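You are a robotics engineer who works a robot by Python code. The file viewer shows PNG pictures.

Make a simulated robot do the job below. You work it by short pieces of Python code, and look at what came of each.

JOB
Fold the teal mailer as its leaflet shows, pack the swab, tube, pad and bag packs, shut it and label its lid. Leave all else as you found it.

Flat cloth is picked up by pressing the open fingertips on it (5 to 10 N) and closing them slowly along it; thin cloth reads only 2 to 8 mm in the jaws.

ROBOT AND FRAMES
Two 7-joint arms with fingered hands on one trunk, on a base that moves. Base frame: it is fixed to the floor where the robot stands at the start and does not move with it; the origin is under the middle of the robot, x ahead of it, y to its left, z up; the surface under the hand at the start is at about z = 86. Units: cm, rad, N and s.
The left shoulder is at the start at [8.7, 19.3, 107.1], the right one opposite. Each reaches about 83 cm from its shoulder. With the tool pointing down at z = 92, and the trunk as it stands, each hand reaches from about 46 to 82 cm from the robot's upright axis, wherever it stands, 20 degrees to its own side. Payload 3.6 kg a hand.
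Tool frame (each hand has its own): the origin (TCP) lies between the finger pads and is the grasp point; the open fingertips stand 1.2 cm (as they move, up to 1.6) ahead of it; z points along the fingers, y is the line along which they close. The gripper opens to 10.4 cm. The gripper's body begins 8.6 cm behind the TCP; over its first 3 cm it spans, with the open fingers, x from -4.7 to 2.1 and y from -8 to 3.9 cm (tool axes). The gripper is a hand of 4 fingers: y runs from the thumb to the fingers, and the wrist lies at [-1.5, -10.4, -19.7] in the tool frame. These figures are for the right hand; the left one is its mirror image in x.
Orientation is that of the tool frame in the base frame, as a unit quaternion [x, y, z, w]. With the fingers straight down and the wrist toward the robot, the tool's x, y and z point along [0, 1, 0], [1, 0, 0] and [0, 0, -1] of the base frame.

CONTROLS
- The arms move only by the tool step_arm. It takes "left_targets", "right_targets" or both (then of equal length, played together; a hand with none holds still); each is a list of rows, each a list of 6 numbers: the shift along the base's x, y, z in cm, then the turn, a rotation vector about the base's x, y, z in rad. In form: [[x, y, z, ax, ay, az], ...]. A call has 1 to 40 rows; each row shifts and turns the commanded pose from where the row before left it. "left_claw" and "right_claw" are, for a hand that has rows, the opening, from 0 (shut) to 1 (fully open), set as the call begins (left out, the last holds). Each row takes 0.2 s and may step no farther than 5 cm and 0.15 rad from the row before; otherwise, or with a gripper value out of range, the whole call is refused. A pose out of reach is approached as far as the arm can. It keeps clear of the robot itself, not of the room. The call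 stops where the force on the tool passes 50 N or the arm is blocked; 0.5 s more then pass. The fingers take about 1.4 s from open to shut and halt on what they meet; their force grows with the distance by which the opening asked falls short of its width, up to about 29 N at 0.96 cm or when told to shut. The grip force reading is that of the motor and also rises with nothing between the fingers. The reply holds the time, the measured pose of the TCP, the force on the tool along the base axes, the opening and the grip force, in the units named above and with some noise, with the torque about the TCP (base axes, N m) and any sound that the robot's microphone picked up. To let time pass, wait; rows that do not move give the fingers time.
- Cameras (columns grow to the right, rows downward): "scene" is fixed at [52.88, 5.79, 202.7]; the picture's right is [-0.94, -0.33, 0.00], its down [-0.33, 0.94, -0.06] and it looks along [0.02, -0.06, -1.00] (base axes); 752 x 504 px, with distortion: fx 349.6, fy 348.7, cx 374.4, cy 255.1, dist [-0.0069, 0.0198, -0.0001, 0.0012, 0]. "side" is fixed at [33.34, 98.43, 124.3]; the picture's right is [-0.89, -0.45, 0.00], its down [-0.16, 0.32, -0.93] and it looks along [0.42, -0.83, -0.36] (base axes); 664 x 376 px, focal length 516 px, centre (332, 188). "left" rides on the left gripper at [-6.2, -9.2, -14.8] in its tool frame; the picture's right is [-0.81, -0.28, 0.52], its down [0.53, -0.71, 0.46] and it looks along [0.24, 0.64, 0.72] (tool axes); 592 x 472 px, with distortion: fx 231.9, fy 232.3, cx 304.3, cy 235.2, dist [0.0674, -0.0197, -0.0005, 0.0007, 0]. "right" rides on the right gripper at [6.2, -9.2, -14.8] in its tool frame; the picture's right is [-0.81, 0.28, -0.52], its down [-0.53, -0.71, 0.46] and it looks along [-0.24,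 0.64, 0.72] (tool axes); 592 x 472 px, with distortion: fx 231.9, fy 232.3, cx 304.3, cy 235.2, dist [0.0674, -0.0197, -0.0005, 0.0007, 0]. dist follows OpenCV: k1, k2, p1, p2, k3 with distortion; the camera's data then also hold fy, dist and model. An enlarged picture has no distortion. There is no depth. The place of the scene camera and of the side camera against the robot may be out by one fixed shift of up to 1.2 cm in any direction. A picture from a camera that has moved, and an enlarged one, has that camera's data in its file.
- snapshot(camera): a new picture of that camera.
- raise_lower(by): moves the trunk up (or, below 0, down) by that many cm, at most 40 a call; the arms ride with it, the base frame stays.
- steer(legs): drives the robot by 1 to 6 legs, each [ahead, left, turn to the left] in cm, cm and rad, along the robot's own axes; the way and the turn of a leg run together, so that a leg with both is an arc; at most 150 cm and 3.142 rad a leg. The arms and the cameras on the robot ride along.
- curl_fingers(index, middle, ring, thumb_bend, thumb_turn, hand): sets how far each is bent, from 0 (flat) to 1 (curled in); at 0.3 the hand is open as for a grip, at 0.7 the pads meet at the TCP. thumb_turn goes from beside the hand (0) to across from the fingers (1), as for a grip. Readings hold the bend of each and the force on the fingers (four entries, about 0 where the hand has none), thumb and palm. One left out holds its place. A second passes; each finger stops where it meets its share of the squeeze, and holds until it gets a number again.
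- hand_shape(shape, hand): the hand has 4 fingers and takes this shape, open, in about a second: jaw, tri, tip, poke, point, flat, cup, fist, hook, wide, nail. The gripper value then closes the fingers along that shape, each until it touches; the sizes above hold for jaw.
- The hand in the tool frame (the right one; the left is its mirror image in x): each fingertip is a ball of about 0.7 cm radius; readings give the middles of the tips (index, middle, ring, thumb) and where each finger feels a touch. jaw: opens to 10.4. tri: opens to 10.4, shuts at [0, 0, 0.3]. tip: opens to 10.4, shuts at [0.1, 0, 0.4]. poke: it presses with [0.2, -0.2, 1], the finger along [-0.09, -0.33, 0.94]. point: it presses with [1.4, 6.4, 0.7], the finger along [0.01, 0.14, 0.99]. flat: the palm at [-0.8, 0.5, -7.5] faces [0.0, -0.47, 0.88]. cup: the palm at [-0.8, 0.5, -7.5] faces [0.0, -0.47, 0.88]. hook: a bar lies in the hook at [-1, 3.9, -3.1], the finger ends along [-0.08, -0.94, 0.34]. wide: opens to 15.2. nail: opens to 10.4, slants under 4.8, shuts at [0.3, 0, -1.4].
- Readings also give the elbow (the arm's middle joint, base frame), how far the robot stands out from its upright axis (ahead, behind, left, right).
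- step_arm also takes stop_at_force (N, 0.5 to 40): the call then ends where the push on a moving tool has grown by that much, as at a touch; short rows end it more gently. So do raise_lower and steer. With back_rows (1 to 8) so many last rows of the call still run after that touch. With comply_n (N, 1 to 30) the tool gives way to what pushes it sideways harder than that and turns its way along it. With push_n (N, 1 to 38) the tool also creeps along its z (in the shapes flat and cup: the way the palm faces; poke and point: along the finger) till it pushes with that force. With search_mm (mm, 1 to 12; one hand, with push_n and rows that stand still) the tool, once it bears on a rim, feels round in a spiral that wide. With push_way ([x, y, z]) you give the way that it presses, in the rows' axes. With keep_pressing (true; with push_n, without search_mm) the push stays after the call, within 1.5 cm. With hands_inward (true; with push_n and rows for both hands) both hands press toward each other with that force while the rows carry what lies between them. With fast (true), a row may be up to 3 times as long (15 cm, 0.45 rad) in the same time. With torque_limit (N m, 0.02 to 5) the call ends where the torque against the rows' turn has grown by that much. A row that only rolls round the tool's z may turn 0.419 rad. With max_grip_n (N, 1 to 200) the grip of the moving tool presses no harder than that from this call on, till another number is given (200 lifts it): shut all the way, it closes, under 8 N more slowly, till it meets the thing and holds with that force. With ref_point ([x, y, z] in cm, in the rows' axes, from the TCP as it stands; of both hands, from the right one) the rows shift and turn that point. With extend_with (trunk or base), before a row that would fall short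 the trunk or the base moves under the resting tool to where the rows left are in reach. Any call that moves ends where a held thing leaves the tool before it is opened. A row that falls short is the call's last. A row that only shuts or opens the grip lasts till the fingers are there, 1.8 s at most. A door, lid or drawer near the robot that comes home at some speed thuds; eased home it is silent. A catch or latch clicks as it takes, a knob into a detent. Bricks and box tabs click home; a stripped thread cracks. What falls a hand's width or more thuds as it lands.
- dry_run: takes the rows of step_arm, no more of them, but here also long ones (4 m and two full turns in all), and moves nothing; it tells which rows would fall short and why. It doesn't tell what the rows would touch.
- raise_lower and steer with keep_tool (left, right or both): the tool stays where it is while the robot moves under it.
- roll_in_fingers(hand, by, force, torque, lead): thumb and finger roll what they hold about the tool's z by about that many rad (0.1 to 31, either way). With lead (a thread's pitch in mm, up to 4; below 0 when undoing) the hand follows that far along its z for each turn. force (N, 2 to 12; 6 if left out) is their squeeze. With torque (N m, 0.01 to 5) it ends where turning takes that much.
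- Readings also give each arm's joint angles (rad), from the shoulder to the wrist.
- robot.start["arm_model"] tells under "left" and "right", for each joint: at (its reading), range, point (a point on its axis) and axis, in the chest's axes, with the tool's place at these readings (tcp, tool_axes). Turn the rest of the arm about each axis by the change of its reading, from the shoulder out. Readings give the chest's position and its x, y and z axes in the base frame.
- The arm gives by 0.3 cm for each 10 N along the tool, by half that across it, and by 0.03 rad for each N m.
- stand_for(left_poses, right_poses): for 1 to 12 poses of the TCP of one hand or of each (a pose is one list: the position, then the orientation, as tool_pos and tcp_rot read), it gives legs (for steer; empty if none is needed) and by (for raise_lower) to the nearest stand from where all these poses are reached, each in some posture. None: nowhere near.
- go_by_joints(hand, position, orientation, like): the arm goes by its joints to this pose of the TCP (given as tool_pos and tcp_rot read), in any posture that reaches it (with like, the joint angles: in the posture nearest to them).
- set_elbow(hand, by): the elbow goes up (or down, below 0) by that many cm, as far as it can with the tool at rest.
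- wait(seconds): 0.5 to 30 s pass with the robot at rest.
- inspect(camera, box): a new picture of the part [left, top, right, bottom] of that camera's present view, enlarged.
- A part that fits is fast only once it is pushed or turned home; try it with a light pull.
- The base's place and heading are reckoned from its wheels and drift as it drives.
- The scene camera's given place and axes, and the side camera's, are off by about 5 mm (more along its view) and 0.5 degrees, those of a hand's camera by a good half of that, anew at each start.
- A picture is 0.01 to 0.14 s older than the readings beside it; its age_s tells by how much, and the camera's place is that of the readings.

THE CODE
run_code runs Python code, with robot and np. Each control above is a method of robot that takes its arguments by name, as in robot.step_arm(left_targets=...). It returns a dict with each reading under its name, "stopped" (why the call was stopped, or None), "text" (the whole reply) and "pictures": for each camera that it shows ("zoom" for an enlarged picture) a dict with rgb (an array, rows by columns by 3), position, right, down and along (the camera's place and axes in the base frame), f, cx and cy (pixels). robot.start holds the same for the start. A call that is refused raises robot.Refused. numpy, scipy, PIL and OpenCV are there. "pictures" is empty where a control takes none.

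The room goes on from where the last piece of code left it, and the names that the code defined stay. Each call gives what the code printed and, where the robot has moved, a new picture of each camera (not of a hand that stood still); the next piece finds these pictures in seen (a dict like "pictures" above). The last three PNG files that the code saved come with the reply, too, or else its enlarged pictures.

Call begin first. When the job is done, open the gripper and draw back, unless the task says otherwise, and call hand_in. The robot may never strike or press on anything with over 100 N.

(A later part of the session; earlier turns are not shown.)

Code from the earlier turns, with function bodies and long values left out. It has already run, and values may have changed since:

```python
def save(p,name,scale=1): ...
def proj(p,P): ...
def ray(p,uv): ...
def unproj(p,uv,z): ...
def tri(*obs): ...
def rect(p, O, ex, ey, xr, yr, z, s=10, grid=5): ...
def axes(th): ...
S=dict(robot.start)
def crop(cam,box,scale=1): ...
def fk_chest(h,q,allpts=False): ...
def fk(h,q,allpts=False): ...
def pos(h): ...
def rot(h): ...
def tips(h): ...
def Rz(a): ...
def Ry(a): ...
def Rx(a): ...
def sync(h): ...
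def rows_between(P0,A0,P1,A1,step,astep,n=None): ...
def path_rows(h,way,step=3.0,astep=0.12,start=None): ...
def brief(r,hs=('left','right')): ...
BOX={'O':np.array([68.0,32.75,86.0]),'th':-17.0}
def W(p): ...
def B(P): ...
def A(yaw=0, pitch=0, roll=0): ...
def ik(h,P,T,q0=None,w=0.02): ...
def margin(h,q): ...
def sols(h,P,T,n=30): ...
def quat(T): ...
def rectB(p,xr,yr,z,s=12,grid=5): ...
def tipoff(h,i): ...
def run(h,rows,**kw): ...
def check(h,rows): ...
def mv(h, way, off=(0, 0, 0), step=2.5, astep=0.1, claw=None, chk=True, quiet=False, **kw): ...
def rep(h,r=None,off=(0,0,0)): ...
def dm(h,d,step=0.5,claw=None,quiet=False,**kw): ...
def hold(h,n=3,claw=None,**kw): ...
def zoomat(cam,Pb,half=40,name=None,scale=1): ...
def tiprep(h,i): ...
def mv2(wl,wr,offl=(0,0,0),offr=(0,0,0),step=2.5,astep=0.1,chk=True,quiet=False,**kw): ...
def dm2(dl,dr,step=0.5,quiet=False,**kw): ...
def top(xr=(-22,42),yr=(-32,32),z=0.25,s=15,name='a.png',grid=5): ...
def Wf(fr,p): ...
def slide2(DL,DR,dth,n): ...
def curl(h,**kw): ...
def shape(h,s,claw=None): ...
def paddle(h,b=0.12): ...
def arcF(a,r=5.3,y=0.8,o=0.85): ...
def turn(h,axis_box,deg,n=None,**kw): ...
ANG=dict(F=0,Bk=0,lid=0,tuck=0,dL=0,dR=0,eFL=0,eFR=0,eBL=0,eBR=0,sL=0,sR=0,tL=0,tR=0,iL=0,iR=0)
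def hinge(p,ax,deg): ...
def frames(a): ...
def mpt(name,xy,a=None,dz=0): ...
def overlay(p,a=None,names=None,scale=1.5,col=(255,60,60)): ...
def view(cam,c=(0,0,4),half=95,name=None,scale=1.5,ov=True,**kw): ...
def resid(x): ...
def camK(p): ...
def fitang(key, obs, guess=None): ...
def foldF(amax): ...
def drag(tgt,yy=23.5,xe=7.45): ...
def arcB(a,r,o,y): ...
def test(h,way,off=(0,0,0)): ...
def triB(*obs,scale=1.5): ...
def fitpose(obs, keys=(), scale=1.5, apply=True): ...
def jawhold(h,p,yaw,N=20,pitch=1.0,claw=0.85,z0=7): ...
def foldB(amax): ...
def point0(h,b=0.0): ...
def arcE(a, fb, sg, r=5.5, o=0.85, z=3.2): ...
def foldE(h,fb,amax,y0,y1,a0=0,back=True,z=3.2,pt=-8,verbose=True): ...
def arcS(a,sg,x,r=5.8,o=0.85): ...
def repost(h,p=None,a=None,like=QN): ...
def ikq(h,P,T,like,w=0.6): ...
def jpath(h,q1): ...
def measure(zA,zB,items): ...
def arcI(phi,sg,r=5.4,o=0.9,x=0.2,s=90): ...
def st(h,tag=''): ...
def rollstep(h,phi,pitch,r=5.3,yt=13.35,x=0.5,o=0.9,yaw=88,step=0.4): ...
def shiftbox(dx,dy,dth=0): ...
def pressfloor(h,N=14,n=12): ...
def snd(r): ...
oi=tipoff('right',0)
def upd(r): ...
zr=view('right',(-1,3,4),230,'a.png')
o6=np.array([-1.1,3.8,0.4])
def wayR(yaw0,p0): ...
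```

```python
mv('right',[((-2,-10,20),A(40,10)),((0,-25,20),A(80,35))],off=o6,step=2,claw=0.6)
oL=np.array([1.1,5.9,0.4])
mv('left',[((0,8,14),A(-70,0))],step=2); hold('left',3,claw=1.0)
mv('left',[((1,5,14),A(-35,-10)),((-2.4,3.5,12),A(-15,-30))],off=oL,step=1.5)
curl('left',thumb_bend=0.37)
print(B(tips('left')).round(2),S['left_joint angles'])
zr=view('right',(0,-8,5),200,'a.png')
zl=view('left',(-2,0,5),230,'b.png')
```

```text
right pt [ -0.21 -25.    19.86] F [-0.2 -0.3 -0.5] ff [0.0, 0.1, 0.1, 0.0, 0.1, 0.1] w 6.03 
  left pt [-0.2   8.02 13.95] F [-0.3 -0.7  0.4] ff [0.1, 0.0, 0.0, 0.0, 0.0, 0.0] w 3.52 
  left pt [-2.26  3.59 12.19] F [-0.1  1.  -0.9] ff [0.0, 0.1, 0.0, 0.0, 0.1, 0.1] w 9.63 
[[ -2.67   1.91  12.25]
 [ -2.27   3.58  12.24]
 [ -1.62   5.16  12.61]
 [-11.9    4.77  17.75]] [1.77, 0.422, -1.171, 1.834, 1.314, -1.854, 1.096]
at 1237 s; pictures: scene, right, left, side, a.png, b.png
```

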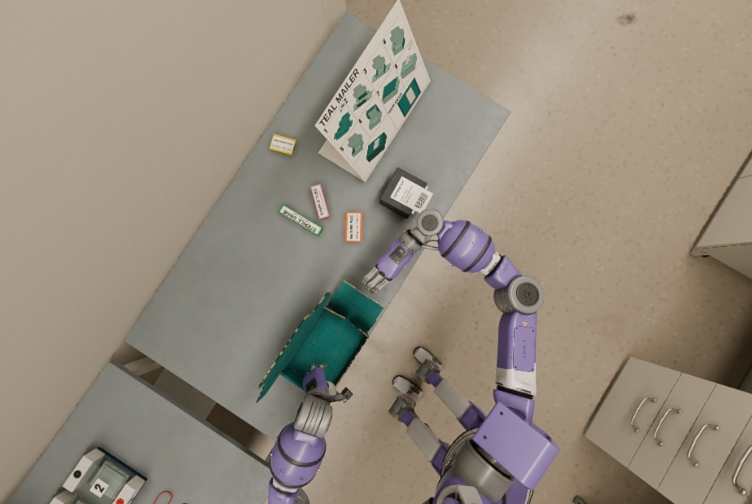

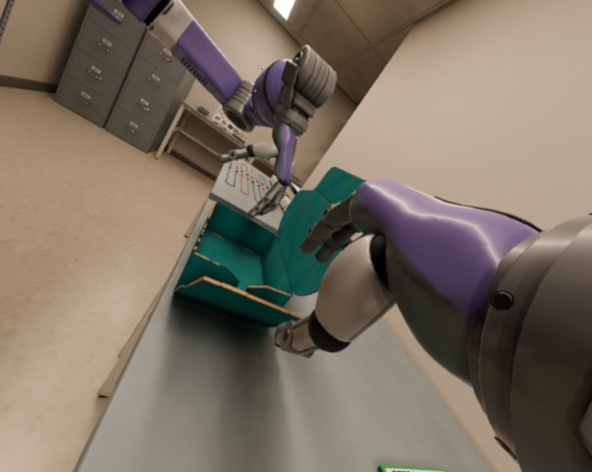

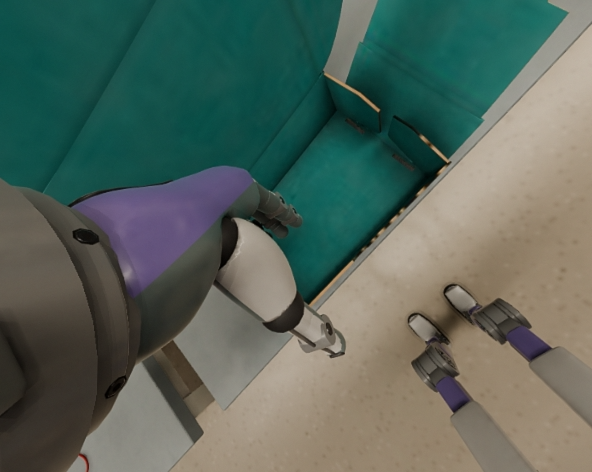

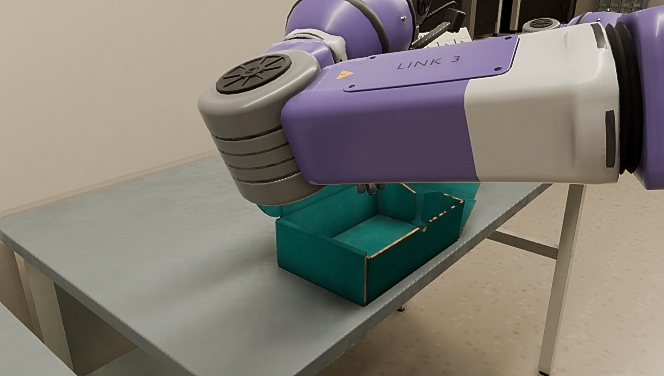

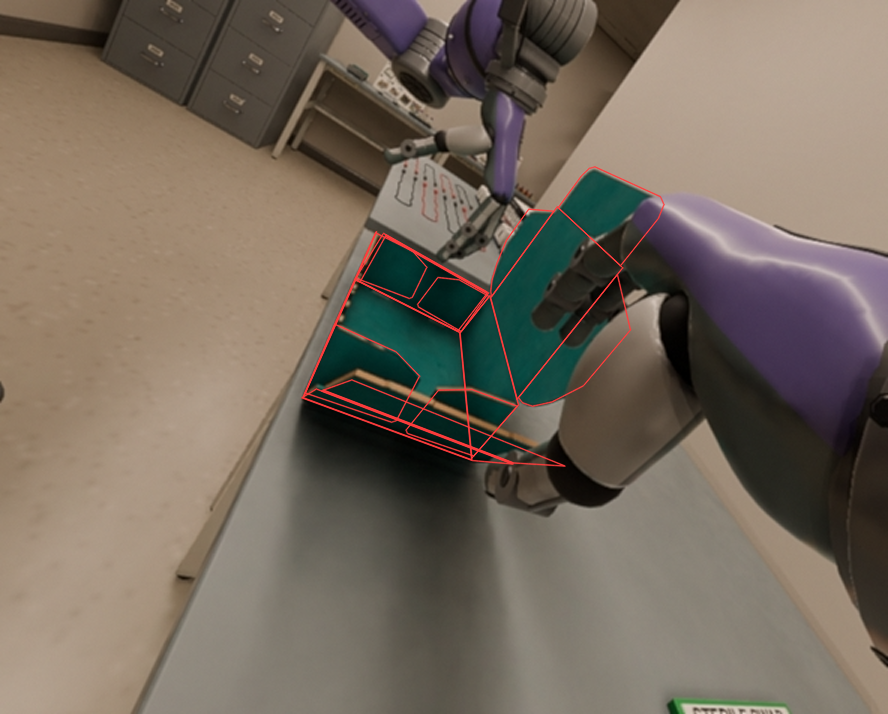

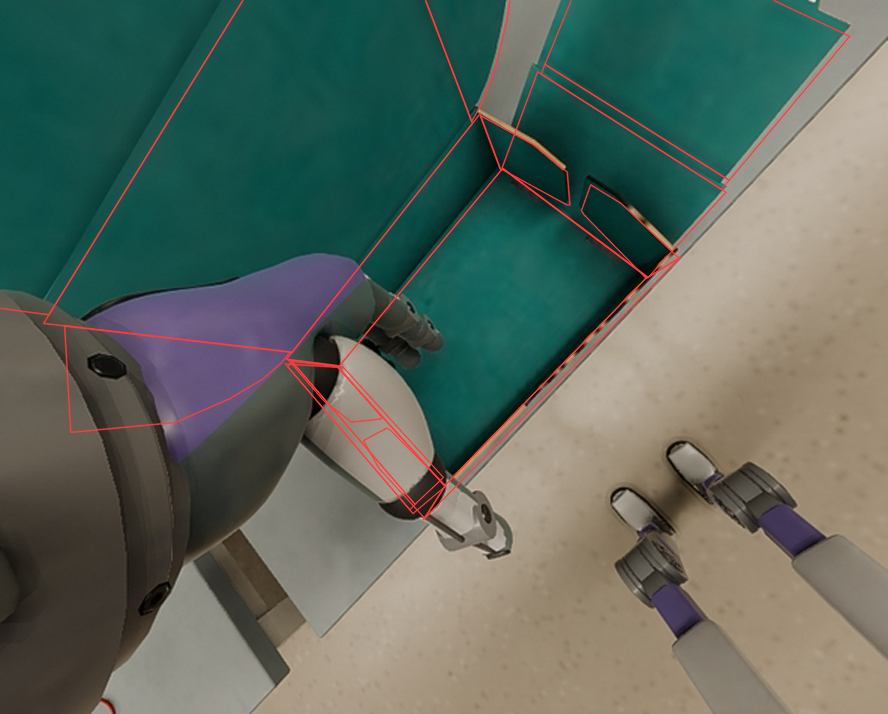

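```python
ANG.update(sR=49,F=84)
mv('left',[((-2.4,3.5,9.0),None),((-2.4,3.5,1.9),None)],off=oL,step=1.0)
pressfloor('left',15); st('left')
for b in (0.44,0.48,0.51):
    upd(robot.curl_fingers(hand='left',thumb_bend=b)); hold('left',2); st('left',str(b)); print(S['left_fingertips'][3],S['left_bend'])
    if sum(S['left_finger forces'][:3])<10: pressfloor('left',15); st('left','renew')
    if S['left_finger forces'][4]>3: break
zl=view('left',(-2,-4,5),200,'b.png')
view('side',(-8,12,5),40,'c.png',ov=False)
```

```text
left pt [-2.38  3.42  1.66] F [ 0.1 -0.1  0.1] ff [0.0, 0.1, 0.1, 0.0, 0.0, 0.0] w 9.53 
 mid [-2.3  3.5  1.1] th [-11.8   4.5   6.1] F [ 1.6  1.3 15.3] ff [2.8, 12.4, 0.0, 0.1, 0.1, 0.0] | hold 0.0 0.0
0.44 mid [-2.3  3.5  1.1] th [-11.    4.2   5.7] F [ 2.4  0.6 14.6] ff [2.5, 12.2, 0.0, 0.1, 0.1, 0.0] | hold 0.0 0.0
[-0.36, -4.3, 0.32] [0.31, 0.33, 0.3, 0.46, 0.97]
0.48 mid [-2.3  3.5  1.1] th [-10.6   4.    5.5] F [ 1.7  0.3 14.7] ff [2.5, 12.3, 0.0, 0.0, 0.1, 0.0] | hold 0.1 0.1
[-0.44, -3.78, 0.35] [0.31, 0.33, 0.3, 0.49, 0.97]
0.51 mid [-2.3  3.4  1.1] th [-10.1   3.9   5.3] F [-0.6  0.3 16.4] ff [1.7, 13.2, 0.0, 0.0, 2.5, 0.0] | hold 0.0 0.0
[-0.35, -3.23, 0.29] [0.31, 0.33, 0.3, 0.55, 0.97]
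at 1249 s; pictures: scene, left, side, b.png, c.png
```

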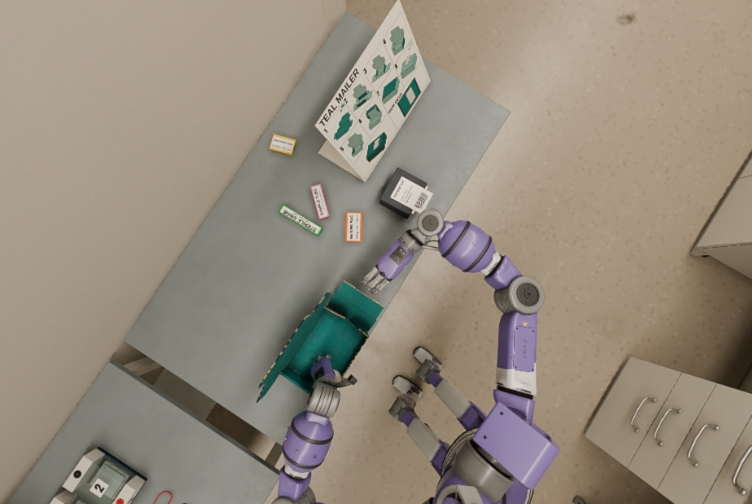

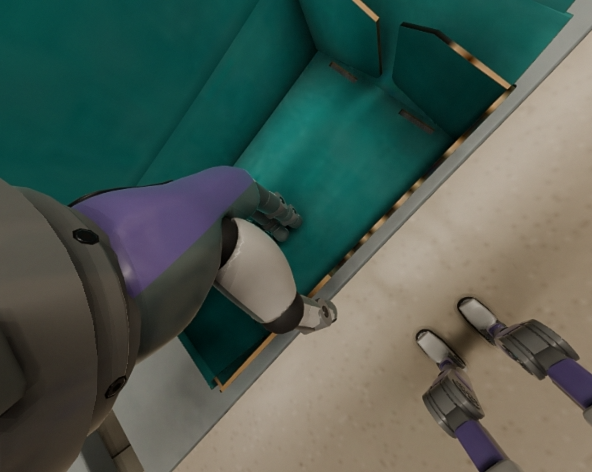

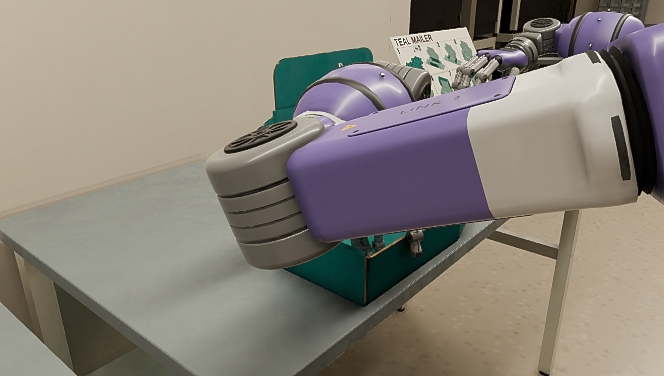

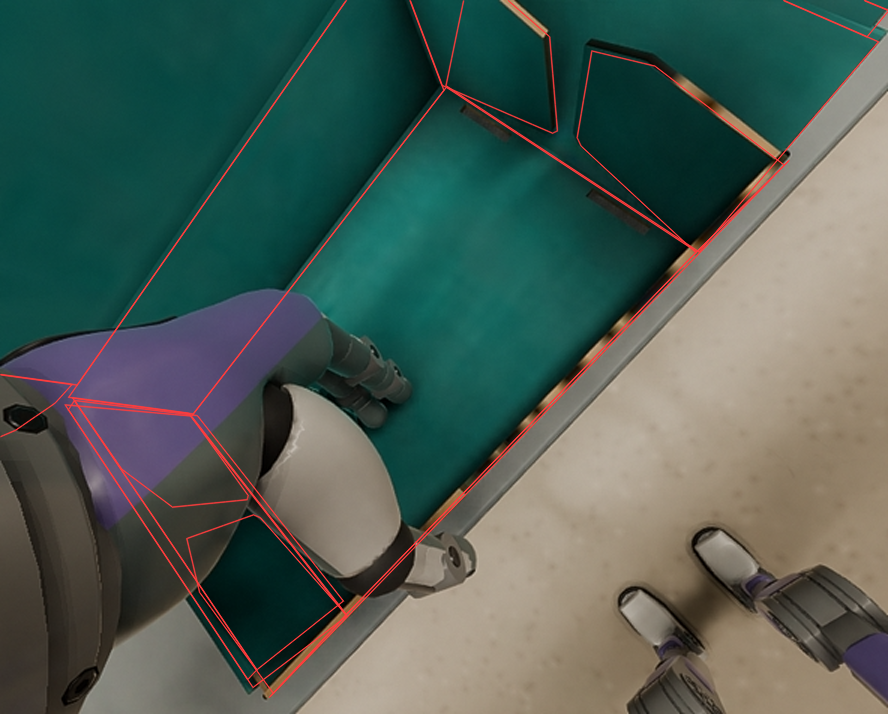

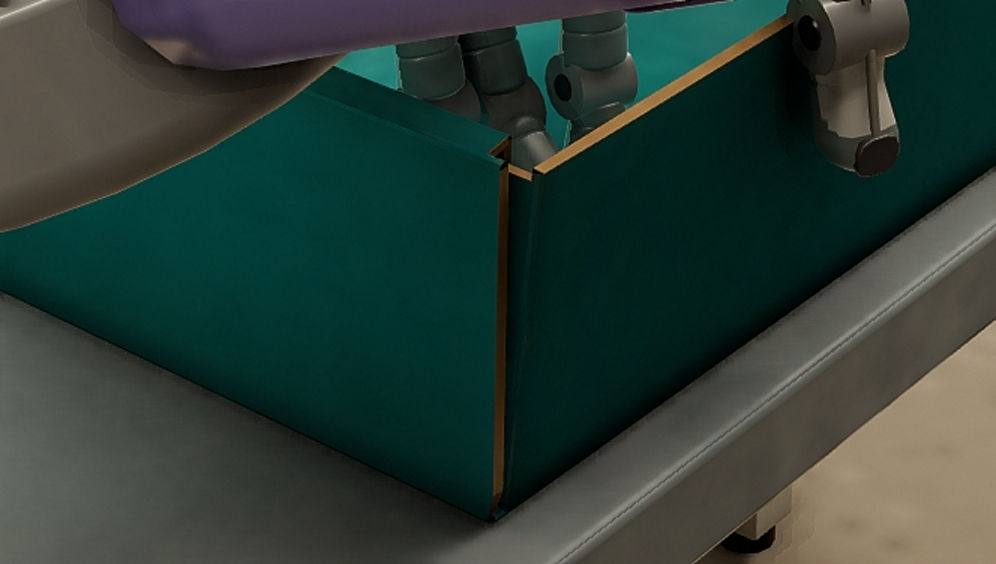

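```python
upd(robot.curl_fingers(hand='left',thumb_bend=0.545)); hold('left',3); st('left'); print(S['left_fingertips'][3],S['left_bend'])
if sum(S['left_finger forces'][:3])<10: pressfloor('left',15); st('left','renew')
mv('right',[((0,-27,17),A(82,45)),(arcS(44,-1,0.5,13.3,2.4),A(82,48))],off=o6,step=1.5)
print(B(tips('right')).round(2), S['right_joint angles'], B(np.array(S['right_elbow'])).round(1))
zr=view('right',(0,-15,7),200,'a.png')
zl=view('left',(-2,-8,5),200,'b.png')
view('side',(-8,12,5),40,'c.png',ov=False)
```

```text
>> stopped in row 3 (left hand): the held thing left the tool; the commanded pose is now the measured one
 mid [-1.9  3.3  1.4] th [-9.6  4.   5.3] F [-1.3  0.3  5.4] ff [0.1, 4.0, 0.0, 0.0, 2.1, 0.0] | hold 0.0 0.0
[-0.29, -2.95, 0.3] [0.3, 0.31, 0.3, 0.54, 0.98]
renew mid [-1.9  3.4  1.2] th [-8.8  3.5  4.6] F [-1.9  1.2 17.8] ff [2.7, 13.0, 0.1, 0.1, 3.6, 0.0] | hold 0.0 0.1
   >> stopped in row 10 (left hand): the held thing left the tool; the commanded pose is now the measured one
  right pt [  0.57 -24.15   8.68] F [-0.2 -0.4  0.5] ff [0.0, 0.0, 0.1, 0.0, 0.1, 0.1] w 6.03 STOP: stopped in row 10 (left hand): the held thing left the tool; the commanded pose is now the measured one
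[[ -1.07 -23.97   8.67]
 [  0.51 -24.11   8.68]
 [  2.21 -24.66   9.  ]
 [ -1.3  -29.2    3.06]] [1.232, 0.801, -0.716, 0.721, 2.506, -1.702, -1.817] [-28.3 -38.   19.5]
at 1260 s; pictures: scene, right, left, side, a.png, b.png, c.png
```

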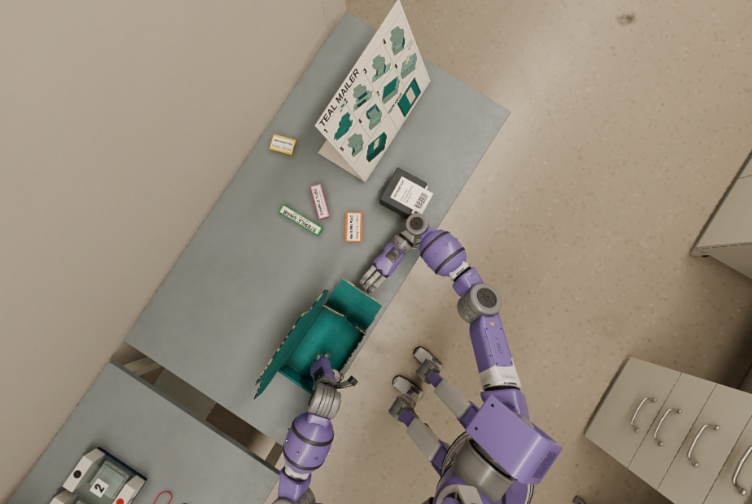

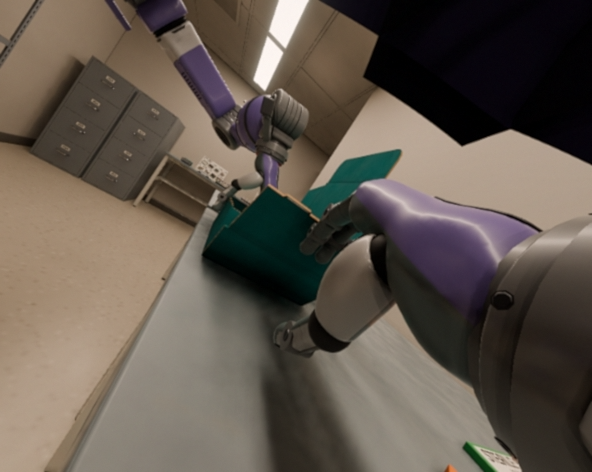

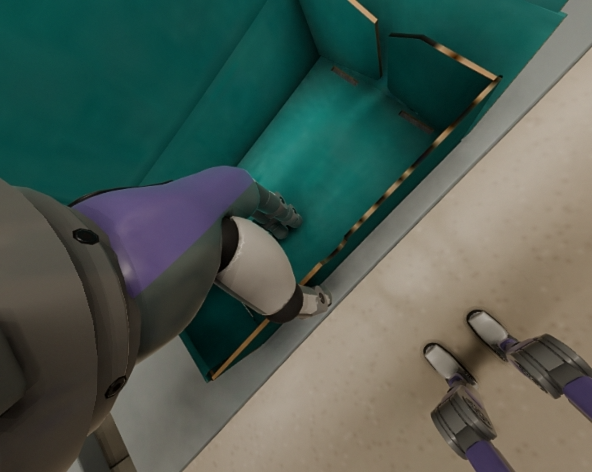

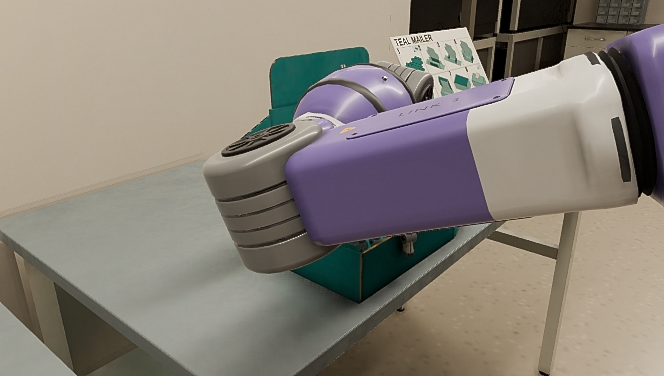

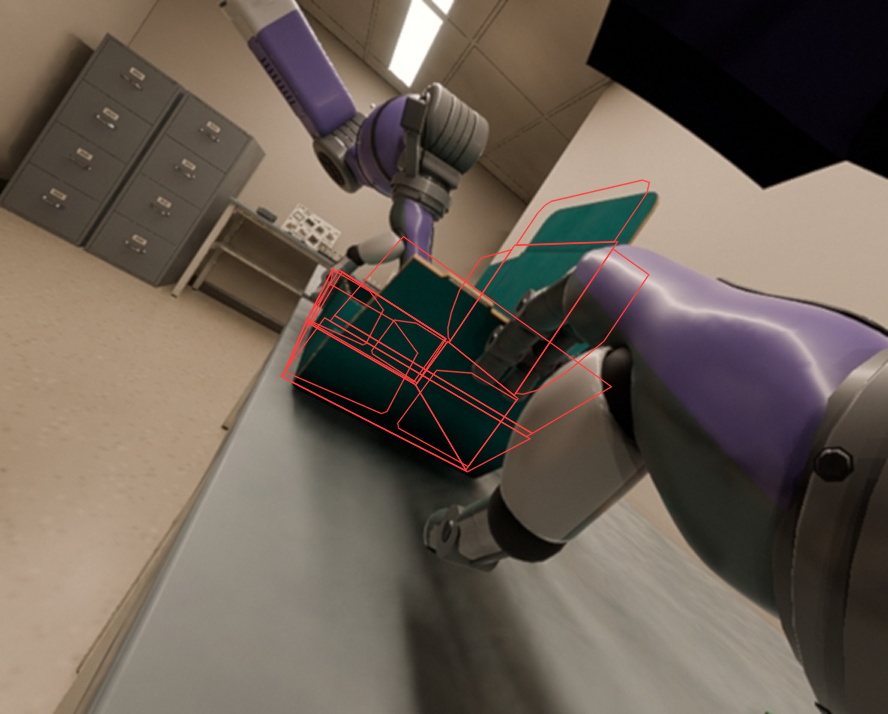

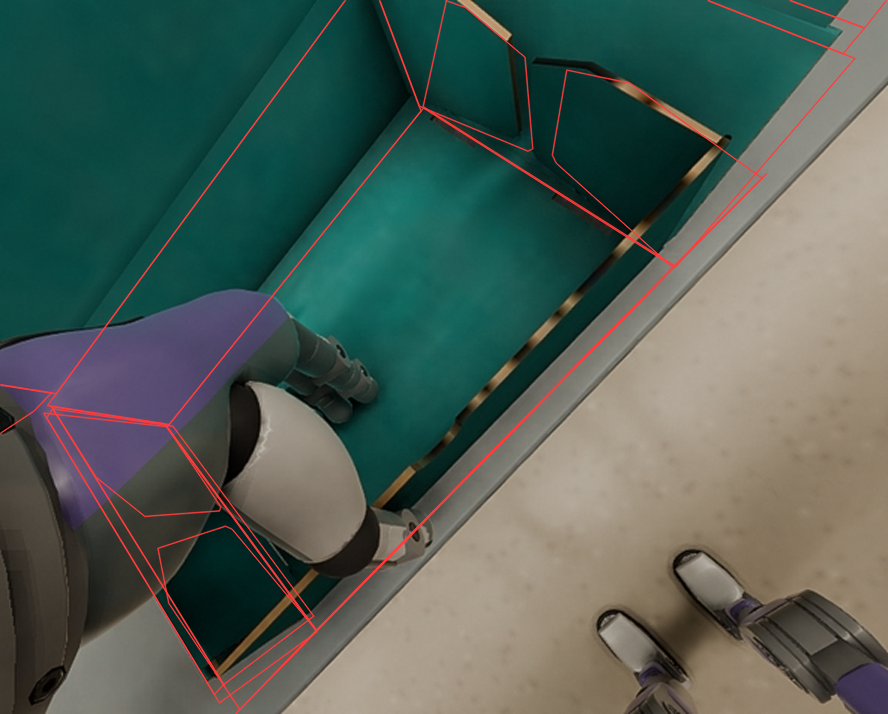

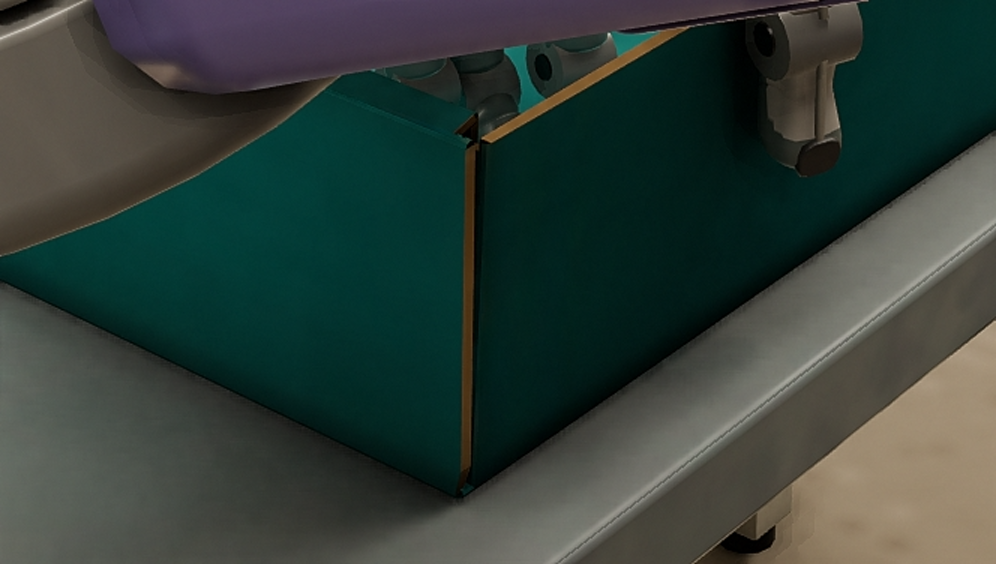

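```python
st('left'); pressfloor('left',15); st('left')
ANG.update(F=91)
zr=view('right',(0,-12,5),130,'a.png')
zs=view('scene',(0,-45,5),60,'b.png',ov=False)
zl=view('left',(-2,-8,5),200,'c.png')
```

```text
mid [-1.3  3.5  1.2] th [-8.8  3.7  4.7] F [-2.8  0.9  5. ] ff [0.1, 3.9, 0.0, 0.2, 2.5, 0.0] | hold 0.0 0.1
   >> stopped in row 1 (left hand): the held thing left the tool; the commanded pose is now the measured one
 mid [-1.2  3.3  1.1] th [-8.6  3.5  4.6] F [-0.1  0.7 14.9] ff [0.0, 15.5, 0.1, 0.1, 1.0, 0.0] | hold 0.0 0.0
at 1266 s; pictures: scene, left, side, a.png, b.png, c.png
```

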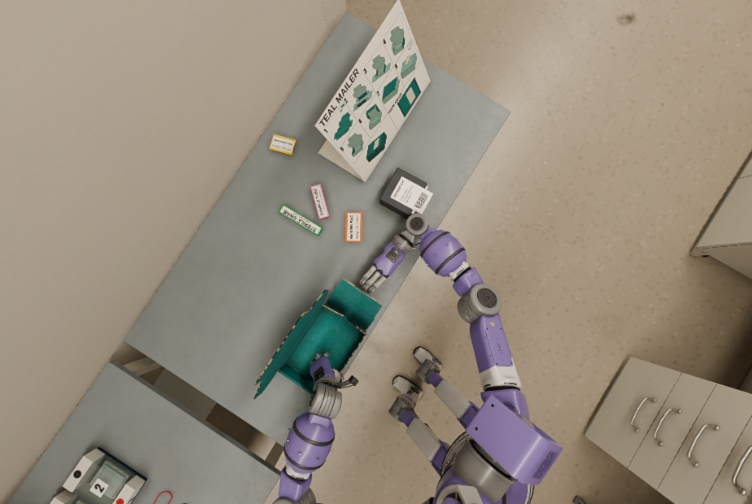

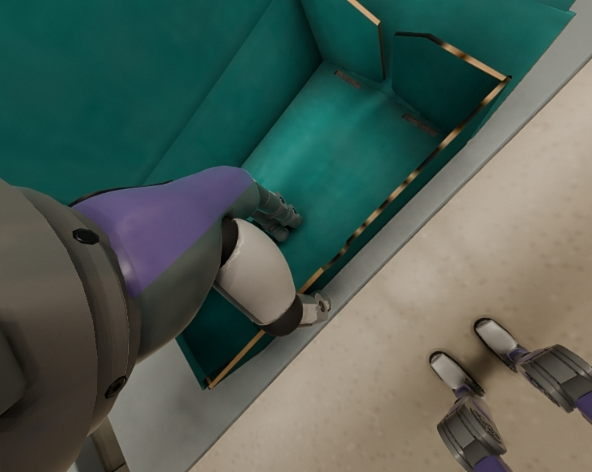

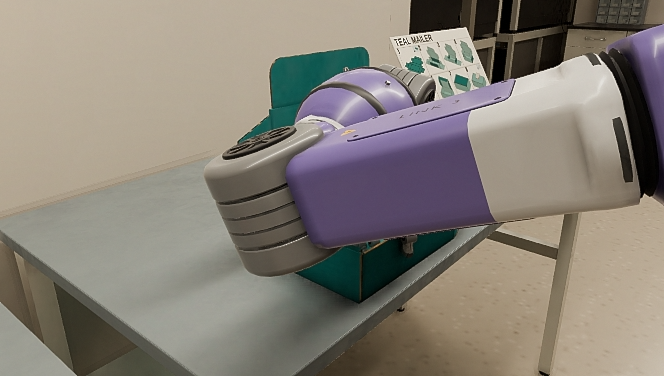

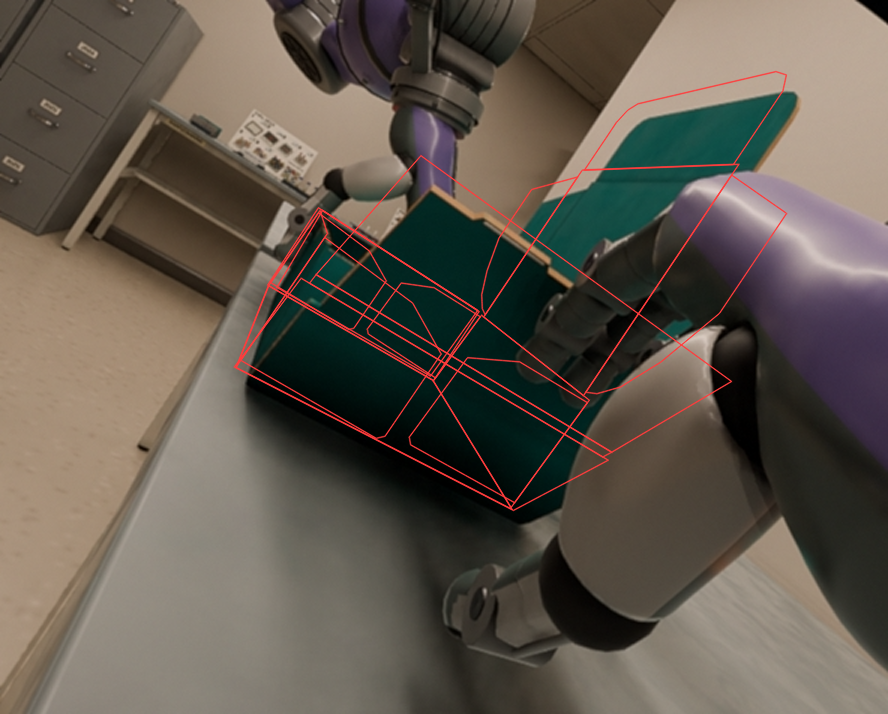

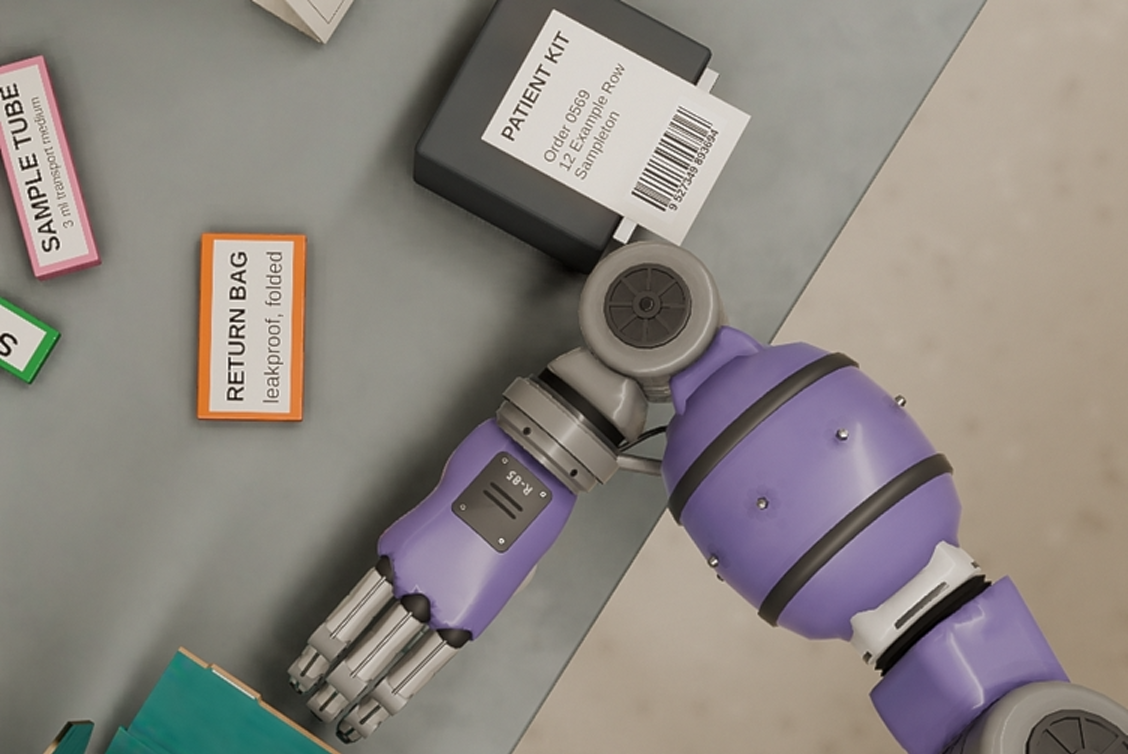

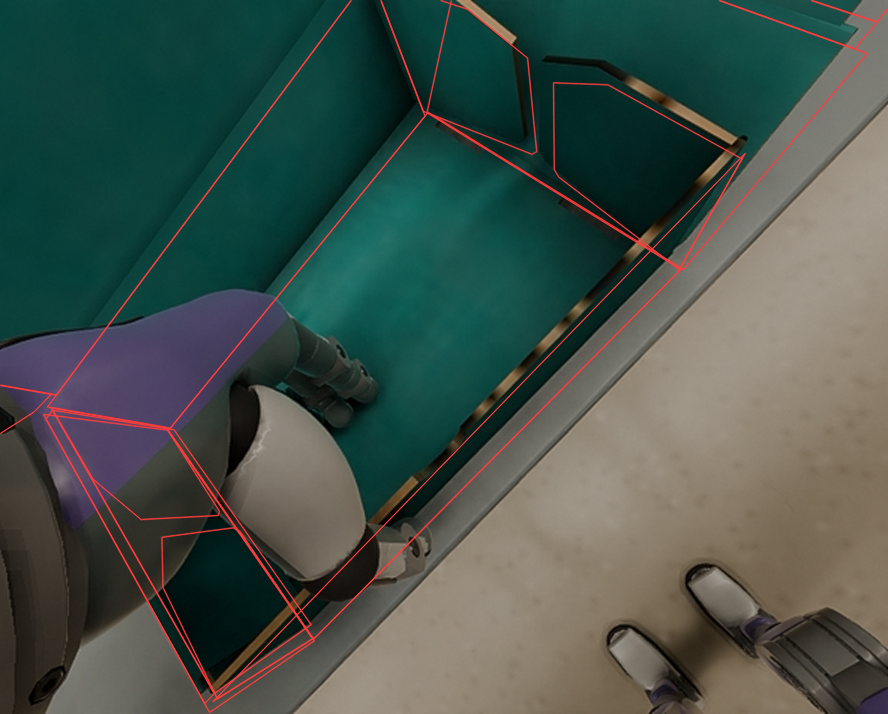

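```python
fitpose([(zr,'sR',(-7.95,-12.3),(247,381)),(zr,'sR',(7.95,-12.3),(521,521)),(zr,'iR',(-7.3,-27.27),(435,188)),(zl,'F',(-15.12,-12),(741,140)),(zl,'F',(-15.12,12),(207,688)),(zl,'floor',(7.87,-12.1),(416,103))],keys=('F','sR'))
def keep(h='left',N=12):
    if sum(S[h+'_finger forces'][:3])+S[h+'_finger forces'][4]<N-3:
        pressfloor(h,N+2); print('    renewed',S[h+'_finger forces'])
def mvs(h,way,other=None,**kw):
    for i in range(4):
        r=mv(h,way[-1:] if i else way,quiet=True,**kw)
        if other: keep(other)
        if not r['stopped']: break
    return r
for a,o,yaw,p in ((47,1.8,82,48),(55,1.5,83,48),(63,1.2,84,48),(71,0.9,85,48),(79,0.9,86,48),(86,0.9,86,47)):
    mvs('right',[(arcS(a,-1,0.5,13.0,o),A(yaw,p))],'left',off=o6,step=0.7,astep=0.04); st('right',str(a))
    if sum(S['right_finger forces'][:3])>4: break
zr=view('right',(0,-12,7),170,'a.png')
zl=view('left',(-2,-8,5),200,'c.png')
```

```text
shift [ 0.82 -0.25 -0.17] {'F': np.float64(87.4), 'sR': np.float64(45.3)} res [ 3. -5.  5. -3. -1. -0. -1.  1.  4. -1.  4.  1.]
in table frame [ 4.09 -1.46  0.  ] -1.46
47 mid [  0.5 -22.3   8.2] th [ -1.3 -27.4   2.6] F [-0.1  0.2  0.3] ff [0.0, 0.0, 0.0, 0.0, 0.1, 0.0] | hold 15.8 1.0
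55 mid [  0.5 -21.   10. ] th [ -1.2 -26.1   4.4] F [ 0.1  0.1 -0.3] ff [0.1, 0.2, 0.1, 0.0, 0.0, 0.1] | hold 15.6 0.9
63 mid [  0.4 -19.3  11.2] th [ -1.3 -24.4   5.5] F [-0.3  0.1 -0.3] ff [0.1, 0.3, 0.0, 0.1, 0.1, 0.0] | hold 15.8 1.0
71 mid [  0.4 -17.3  12.2] th [ -1.1 -22.5   6.6] F [1.1 0.2 0.1] ff [0.0, 0.5, 0.1, 0.0, 0.0, 0.0] | hold 15.4 0.9
79 mid [  0.4 -15.4  12.6] th [ -1.1 -20.6   7. ] F [ 0.1 -0.9  0.4] ff [0.1, 0.6, 0.1, 0.1, 0.0, 0.0] | hold 15.6 1.0
86 mid [  0.5 -14.   13. ] th [ -0.9 -19.3   7.5] F [ 0.9 -0.5 -0.9] ff [0.8, 0.0, 0.0, 0.0, 0.1, 0.0] | hold 15.7 1.1
at 1273 s; pictures: scene, right, side, a.png, c.png
```

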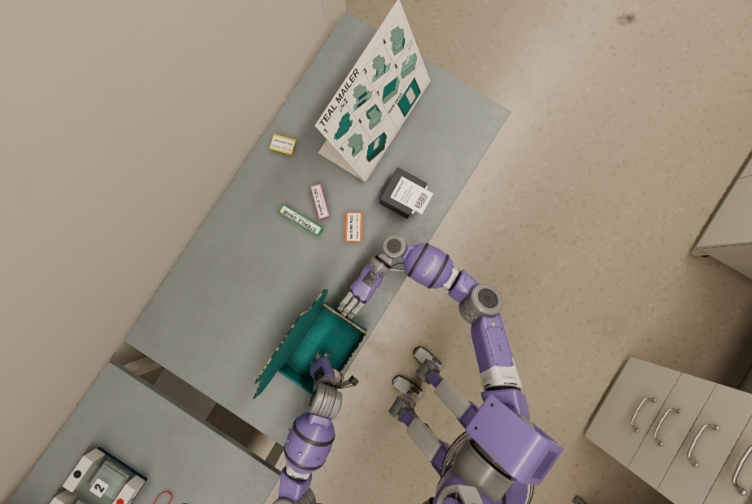

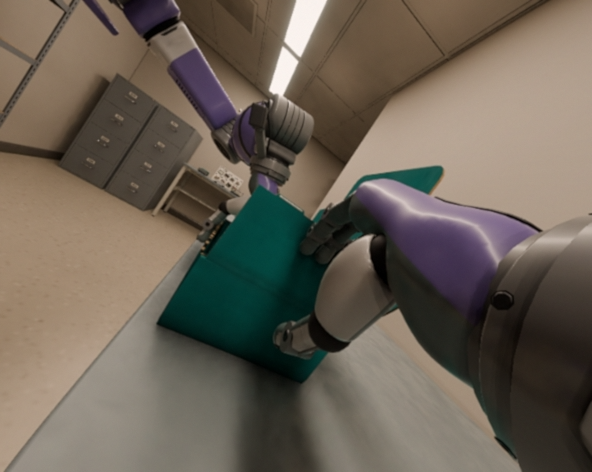

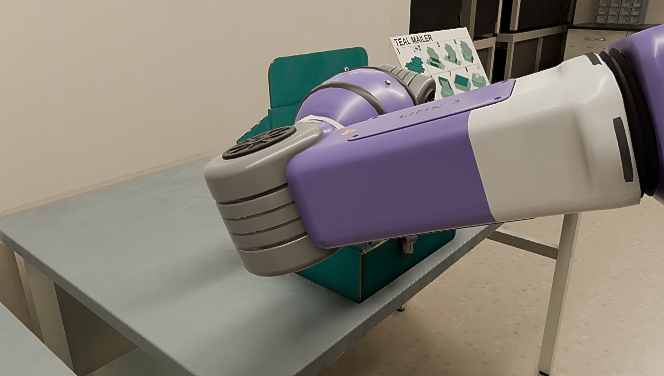

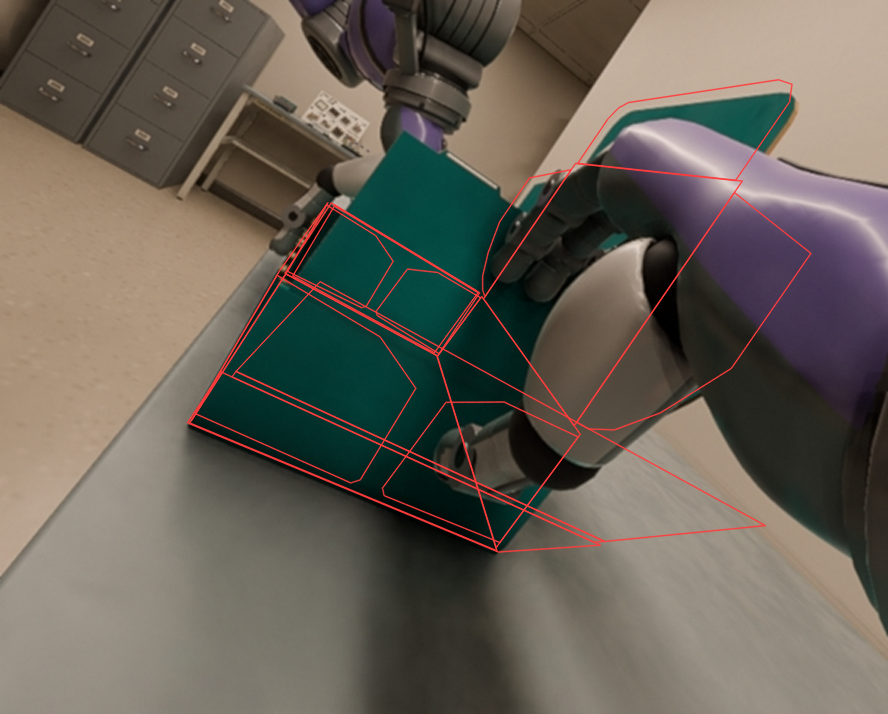

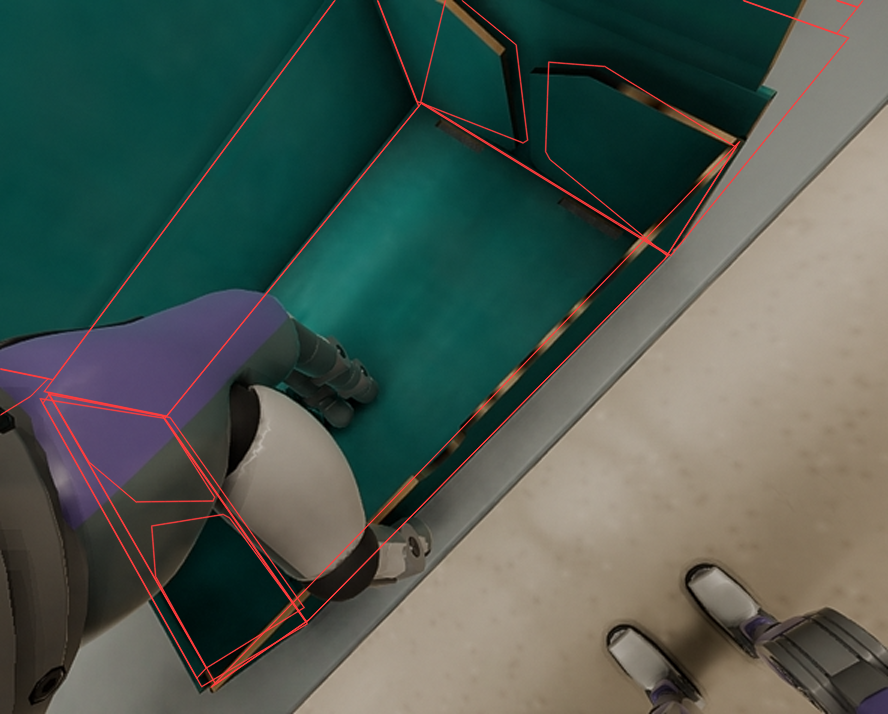

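```python
for phi,p in ((8,46),(20,43),(32,39),(44,35),(56,31),(68,27),(80,22),(90,19)):
    mvs('right',[(arcI(phi,-1,5.2,0.9,0.5),A(88,p))],'left',off=o6,step=0.6,astep=0.04); st('right',str(phi))
    if sum(S['right_finger forces'][:3])>6.5: break
ANG.update(sR=90,tR=45,iR=45,eFR=90,eBR=90)
zr=view('right',(0,-12,7),170,'a.png',ov=False)
zl=view('left',(-2,-10,7),130,'b.png',ov=False)
view('right',(-7.6,-12,7.5),40,'c.png',ov=False)
```

```text
8 mid [  0.4 -12.4  12.9] th [ -0.9 -17.8   7.5] F [0.2 0.9 0.5] ff [0.6, 0.0, 0.1, 0.0, 0.0, 0.1] | hold 15.4 0.9
20 mid [  0.2 -11.4  12.6] th [ -1.  -17.1   7.4] F [ 0.8 -1.4 -0.1] ff [1.6, 0.1, 0.1, 0.0, 0.1, 0.0] | hold 15.7 1.0
32 mid [  0.7 -10.2  12.7] th [ -0.6 -16.3   8. ] F [ 0.7 -2.6  1. ] ff [2.1, 0.1, 0.0, 0.0, 0.0, 0.0] | hold 15.4 1.1
44 mid [ 0.3 -9.2 12.2] th [ -1.  -15.5   7.9] F [ 0.9 -2.1  0.9] ff [2.6, 0.0, 0.0, 0.0, 0.0, 0.0] | hold 15.2 1.0
56 mid [ 0.6 -8.1 11.2] th [ -0.6 -14.8   7.4] F [ 0.  -2.2  2.1] ff [2.3, 0.1, 0.0, 0.0, 0.1, 0.0] | hold 15.4 1.0
68 mid [ 0.4 -7.5 10.3] th [ -0.9 -14.4   7. ] F [ 1.2 -0.8  2.2] ff [0.0, 2.3, 0.0, 0.0, 0.0, 0.0] | hold 15.4 1.0
80 mid [ 0.5 -7.   9.4] th [ -0.9 -14.1   6.6] F [ 0.  -2.2  1.3] ff [0.0, 2.1, 0.0, 0.0, 0.0, 0.1] | hold 15.4 0.9
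90 mid [ 0.4 -6.6  8.4] th [ -0.9 -13.9   6.1] F [ 0.2 -0.1  0.9] ff [0.1, 1.9, 0.1, 0.0, 0.0, 0.0] | hold 15.4 0.9
at 1280 s; pictures: scene, right, side, a.png, b.png, c.png
```

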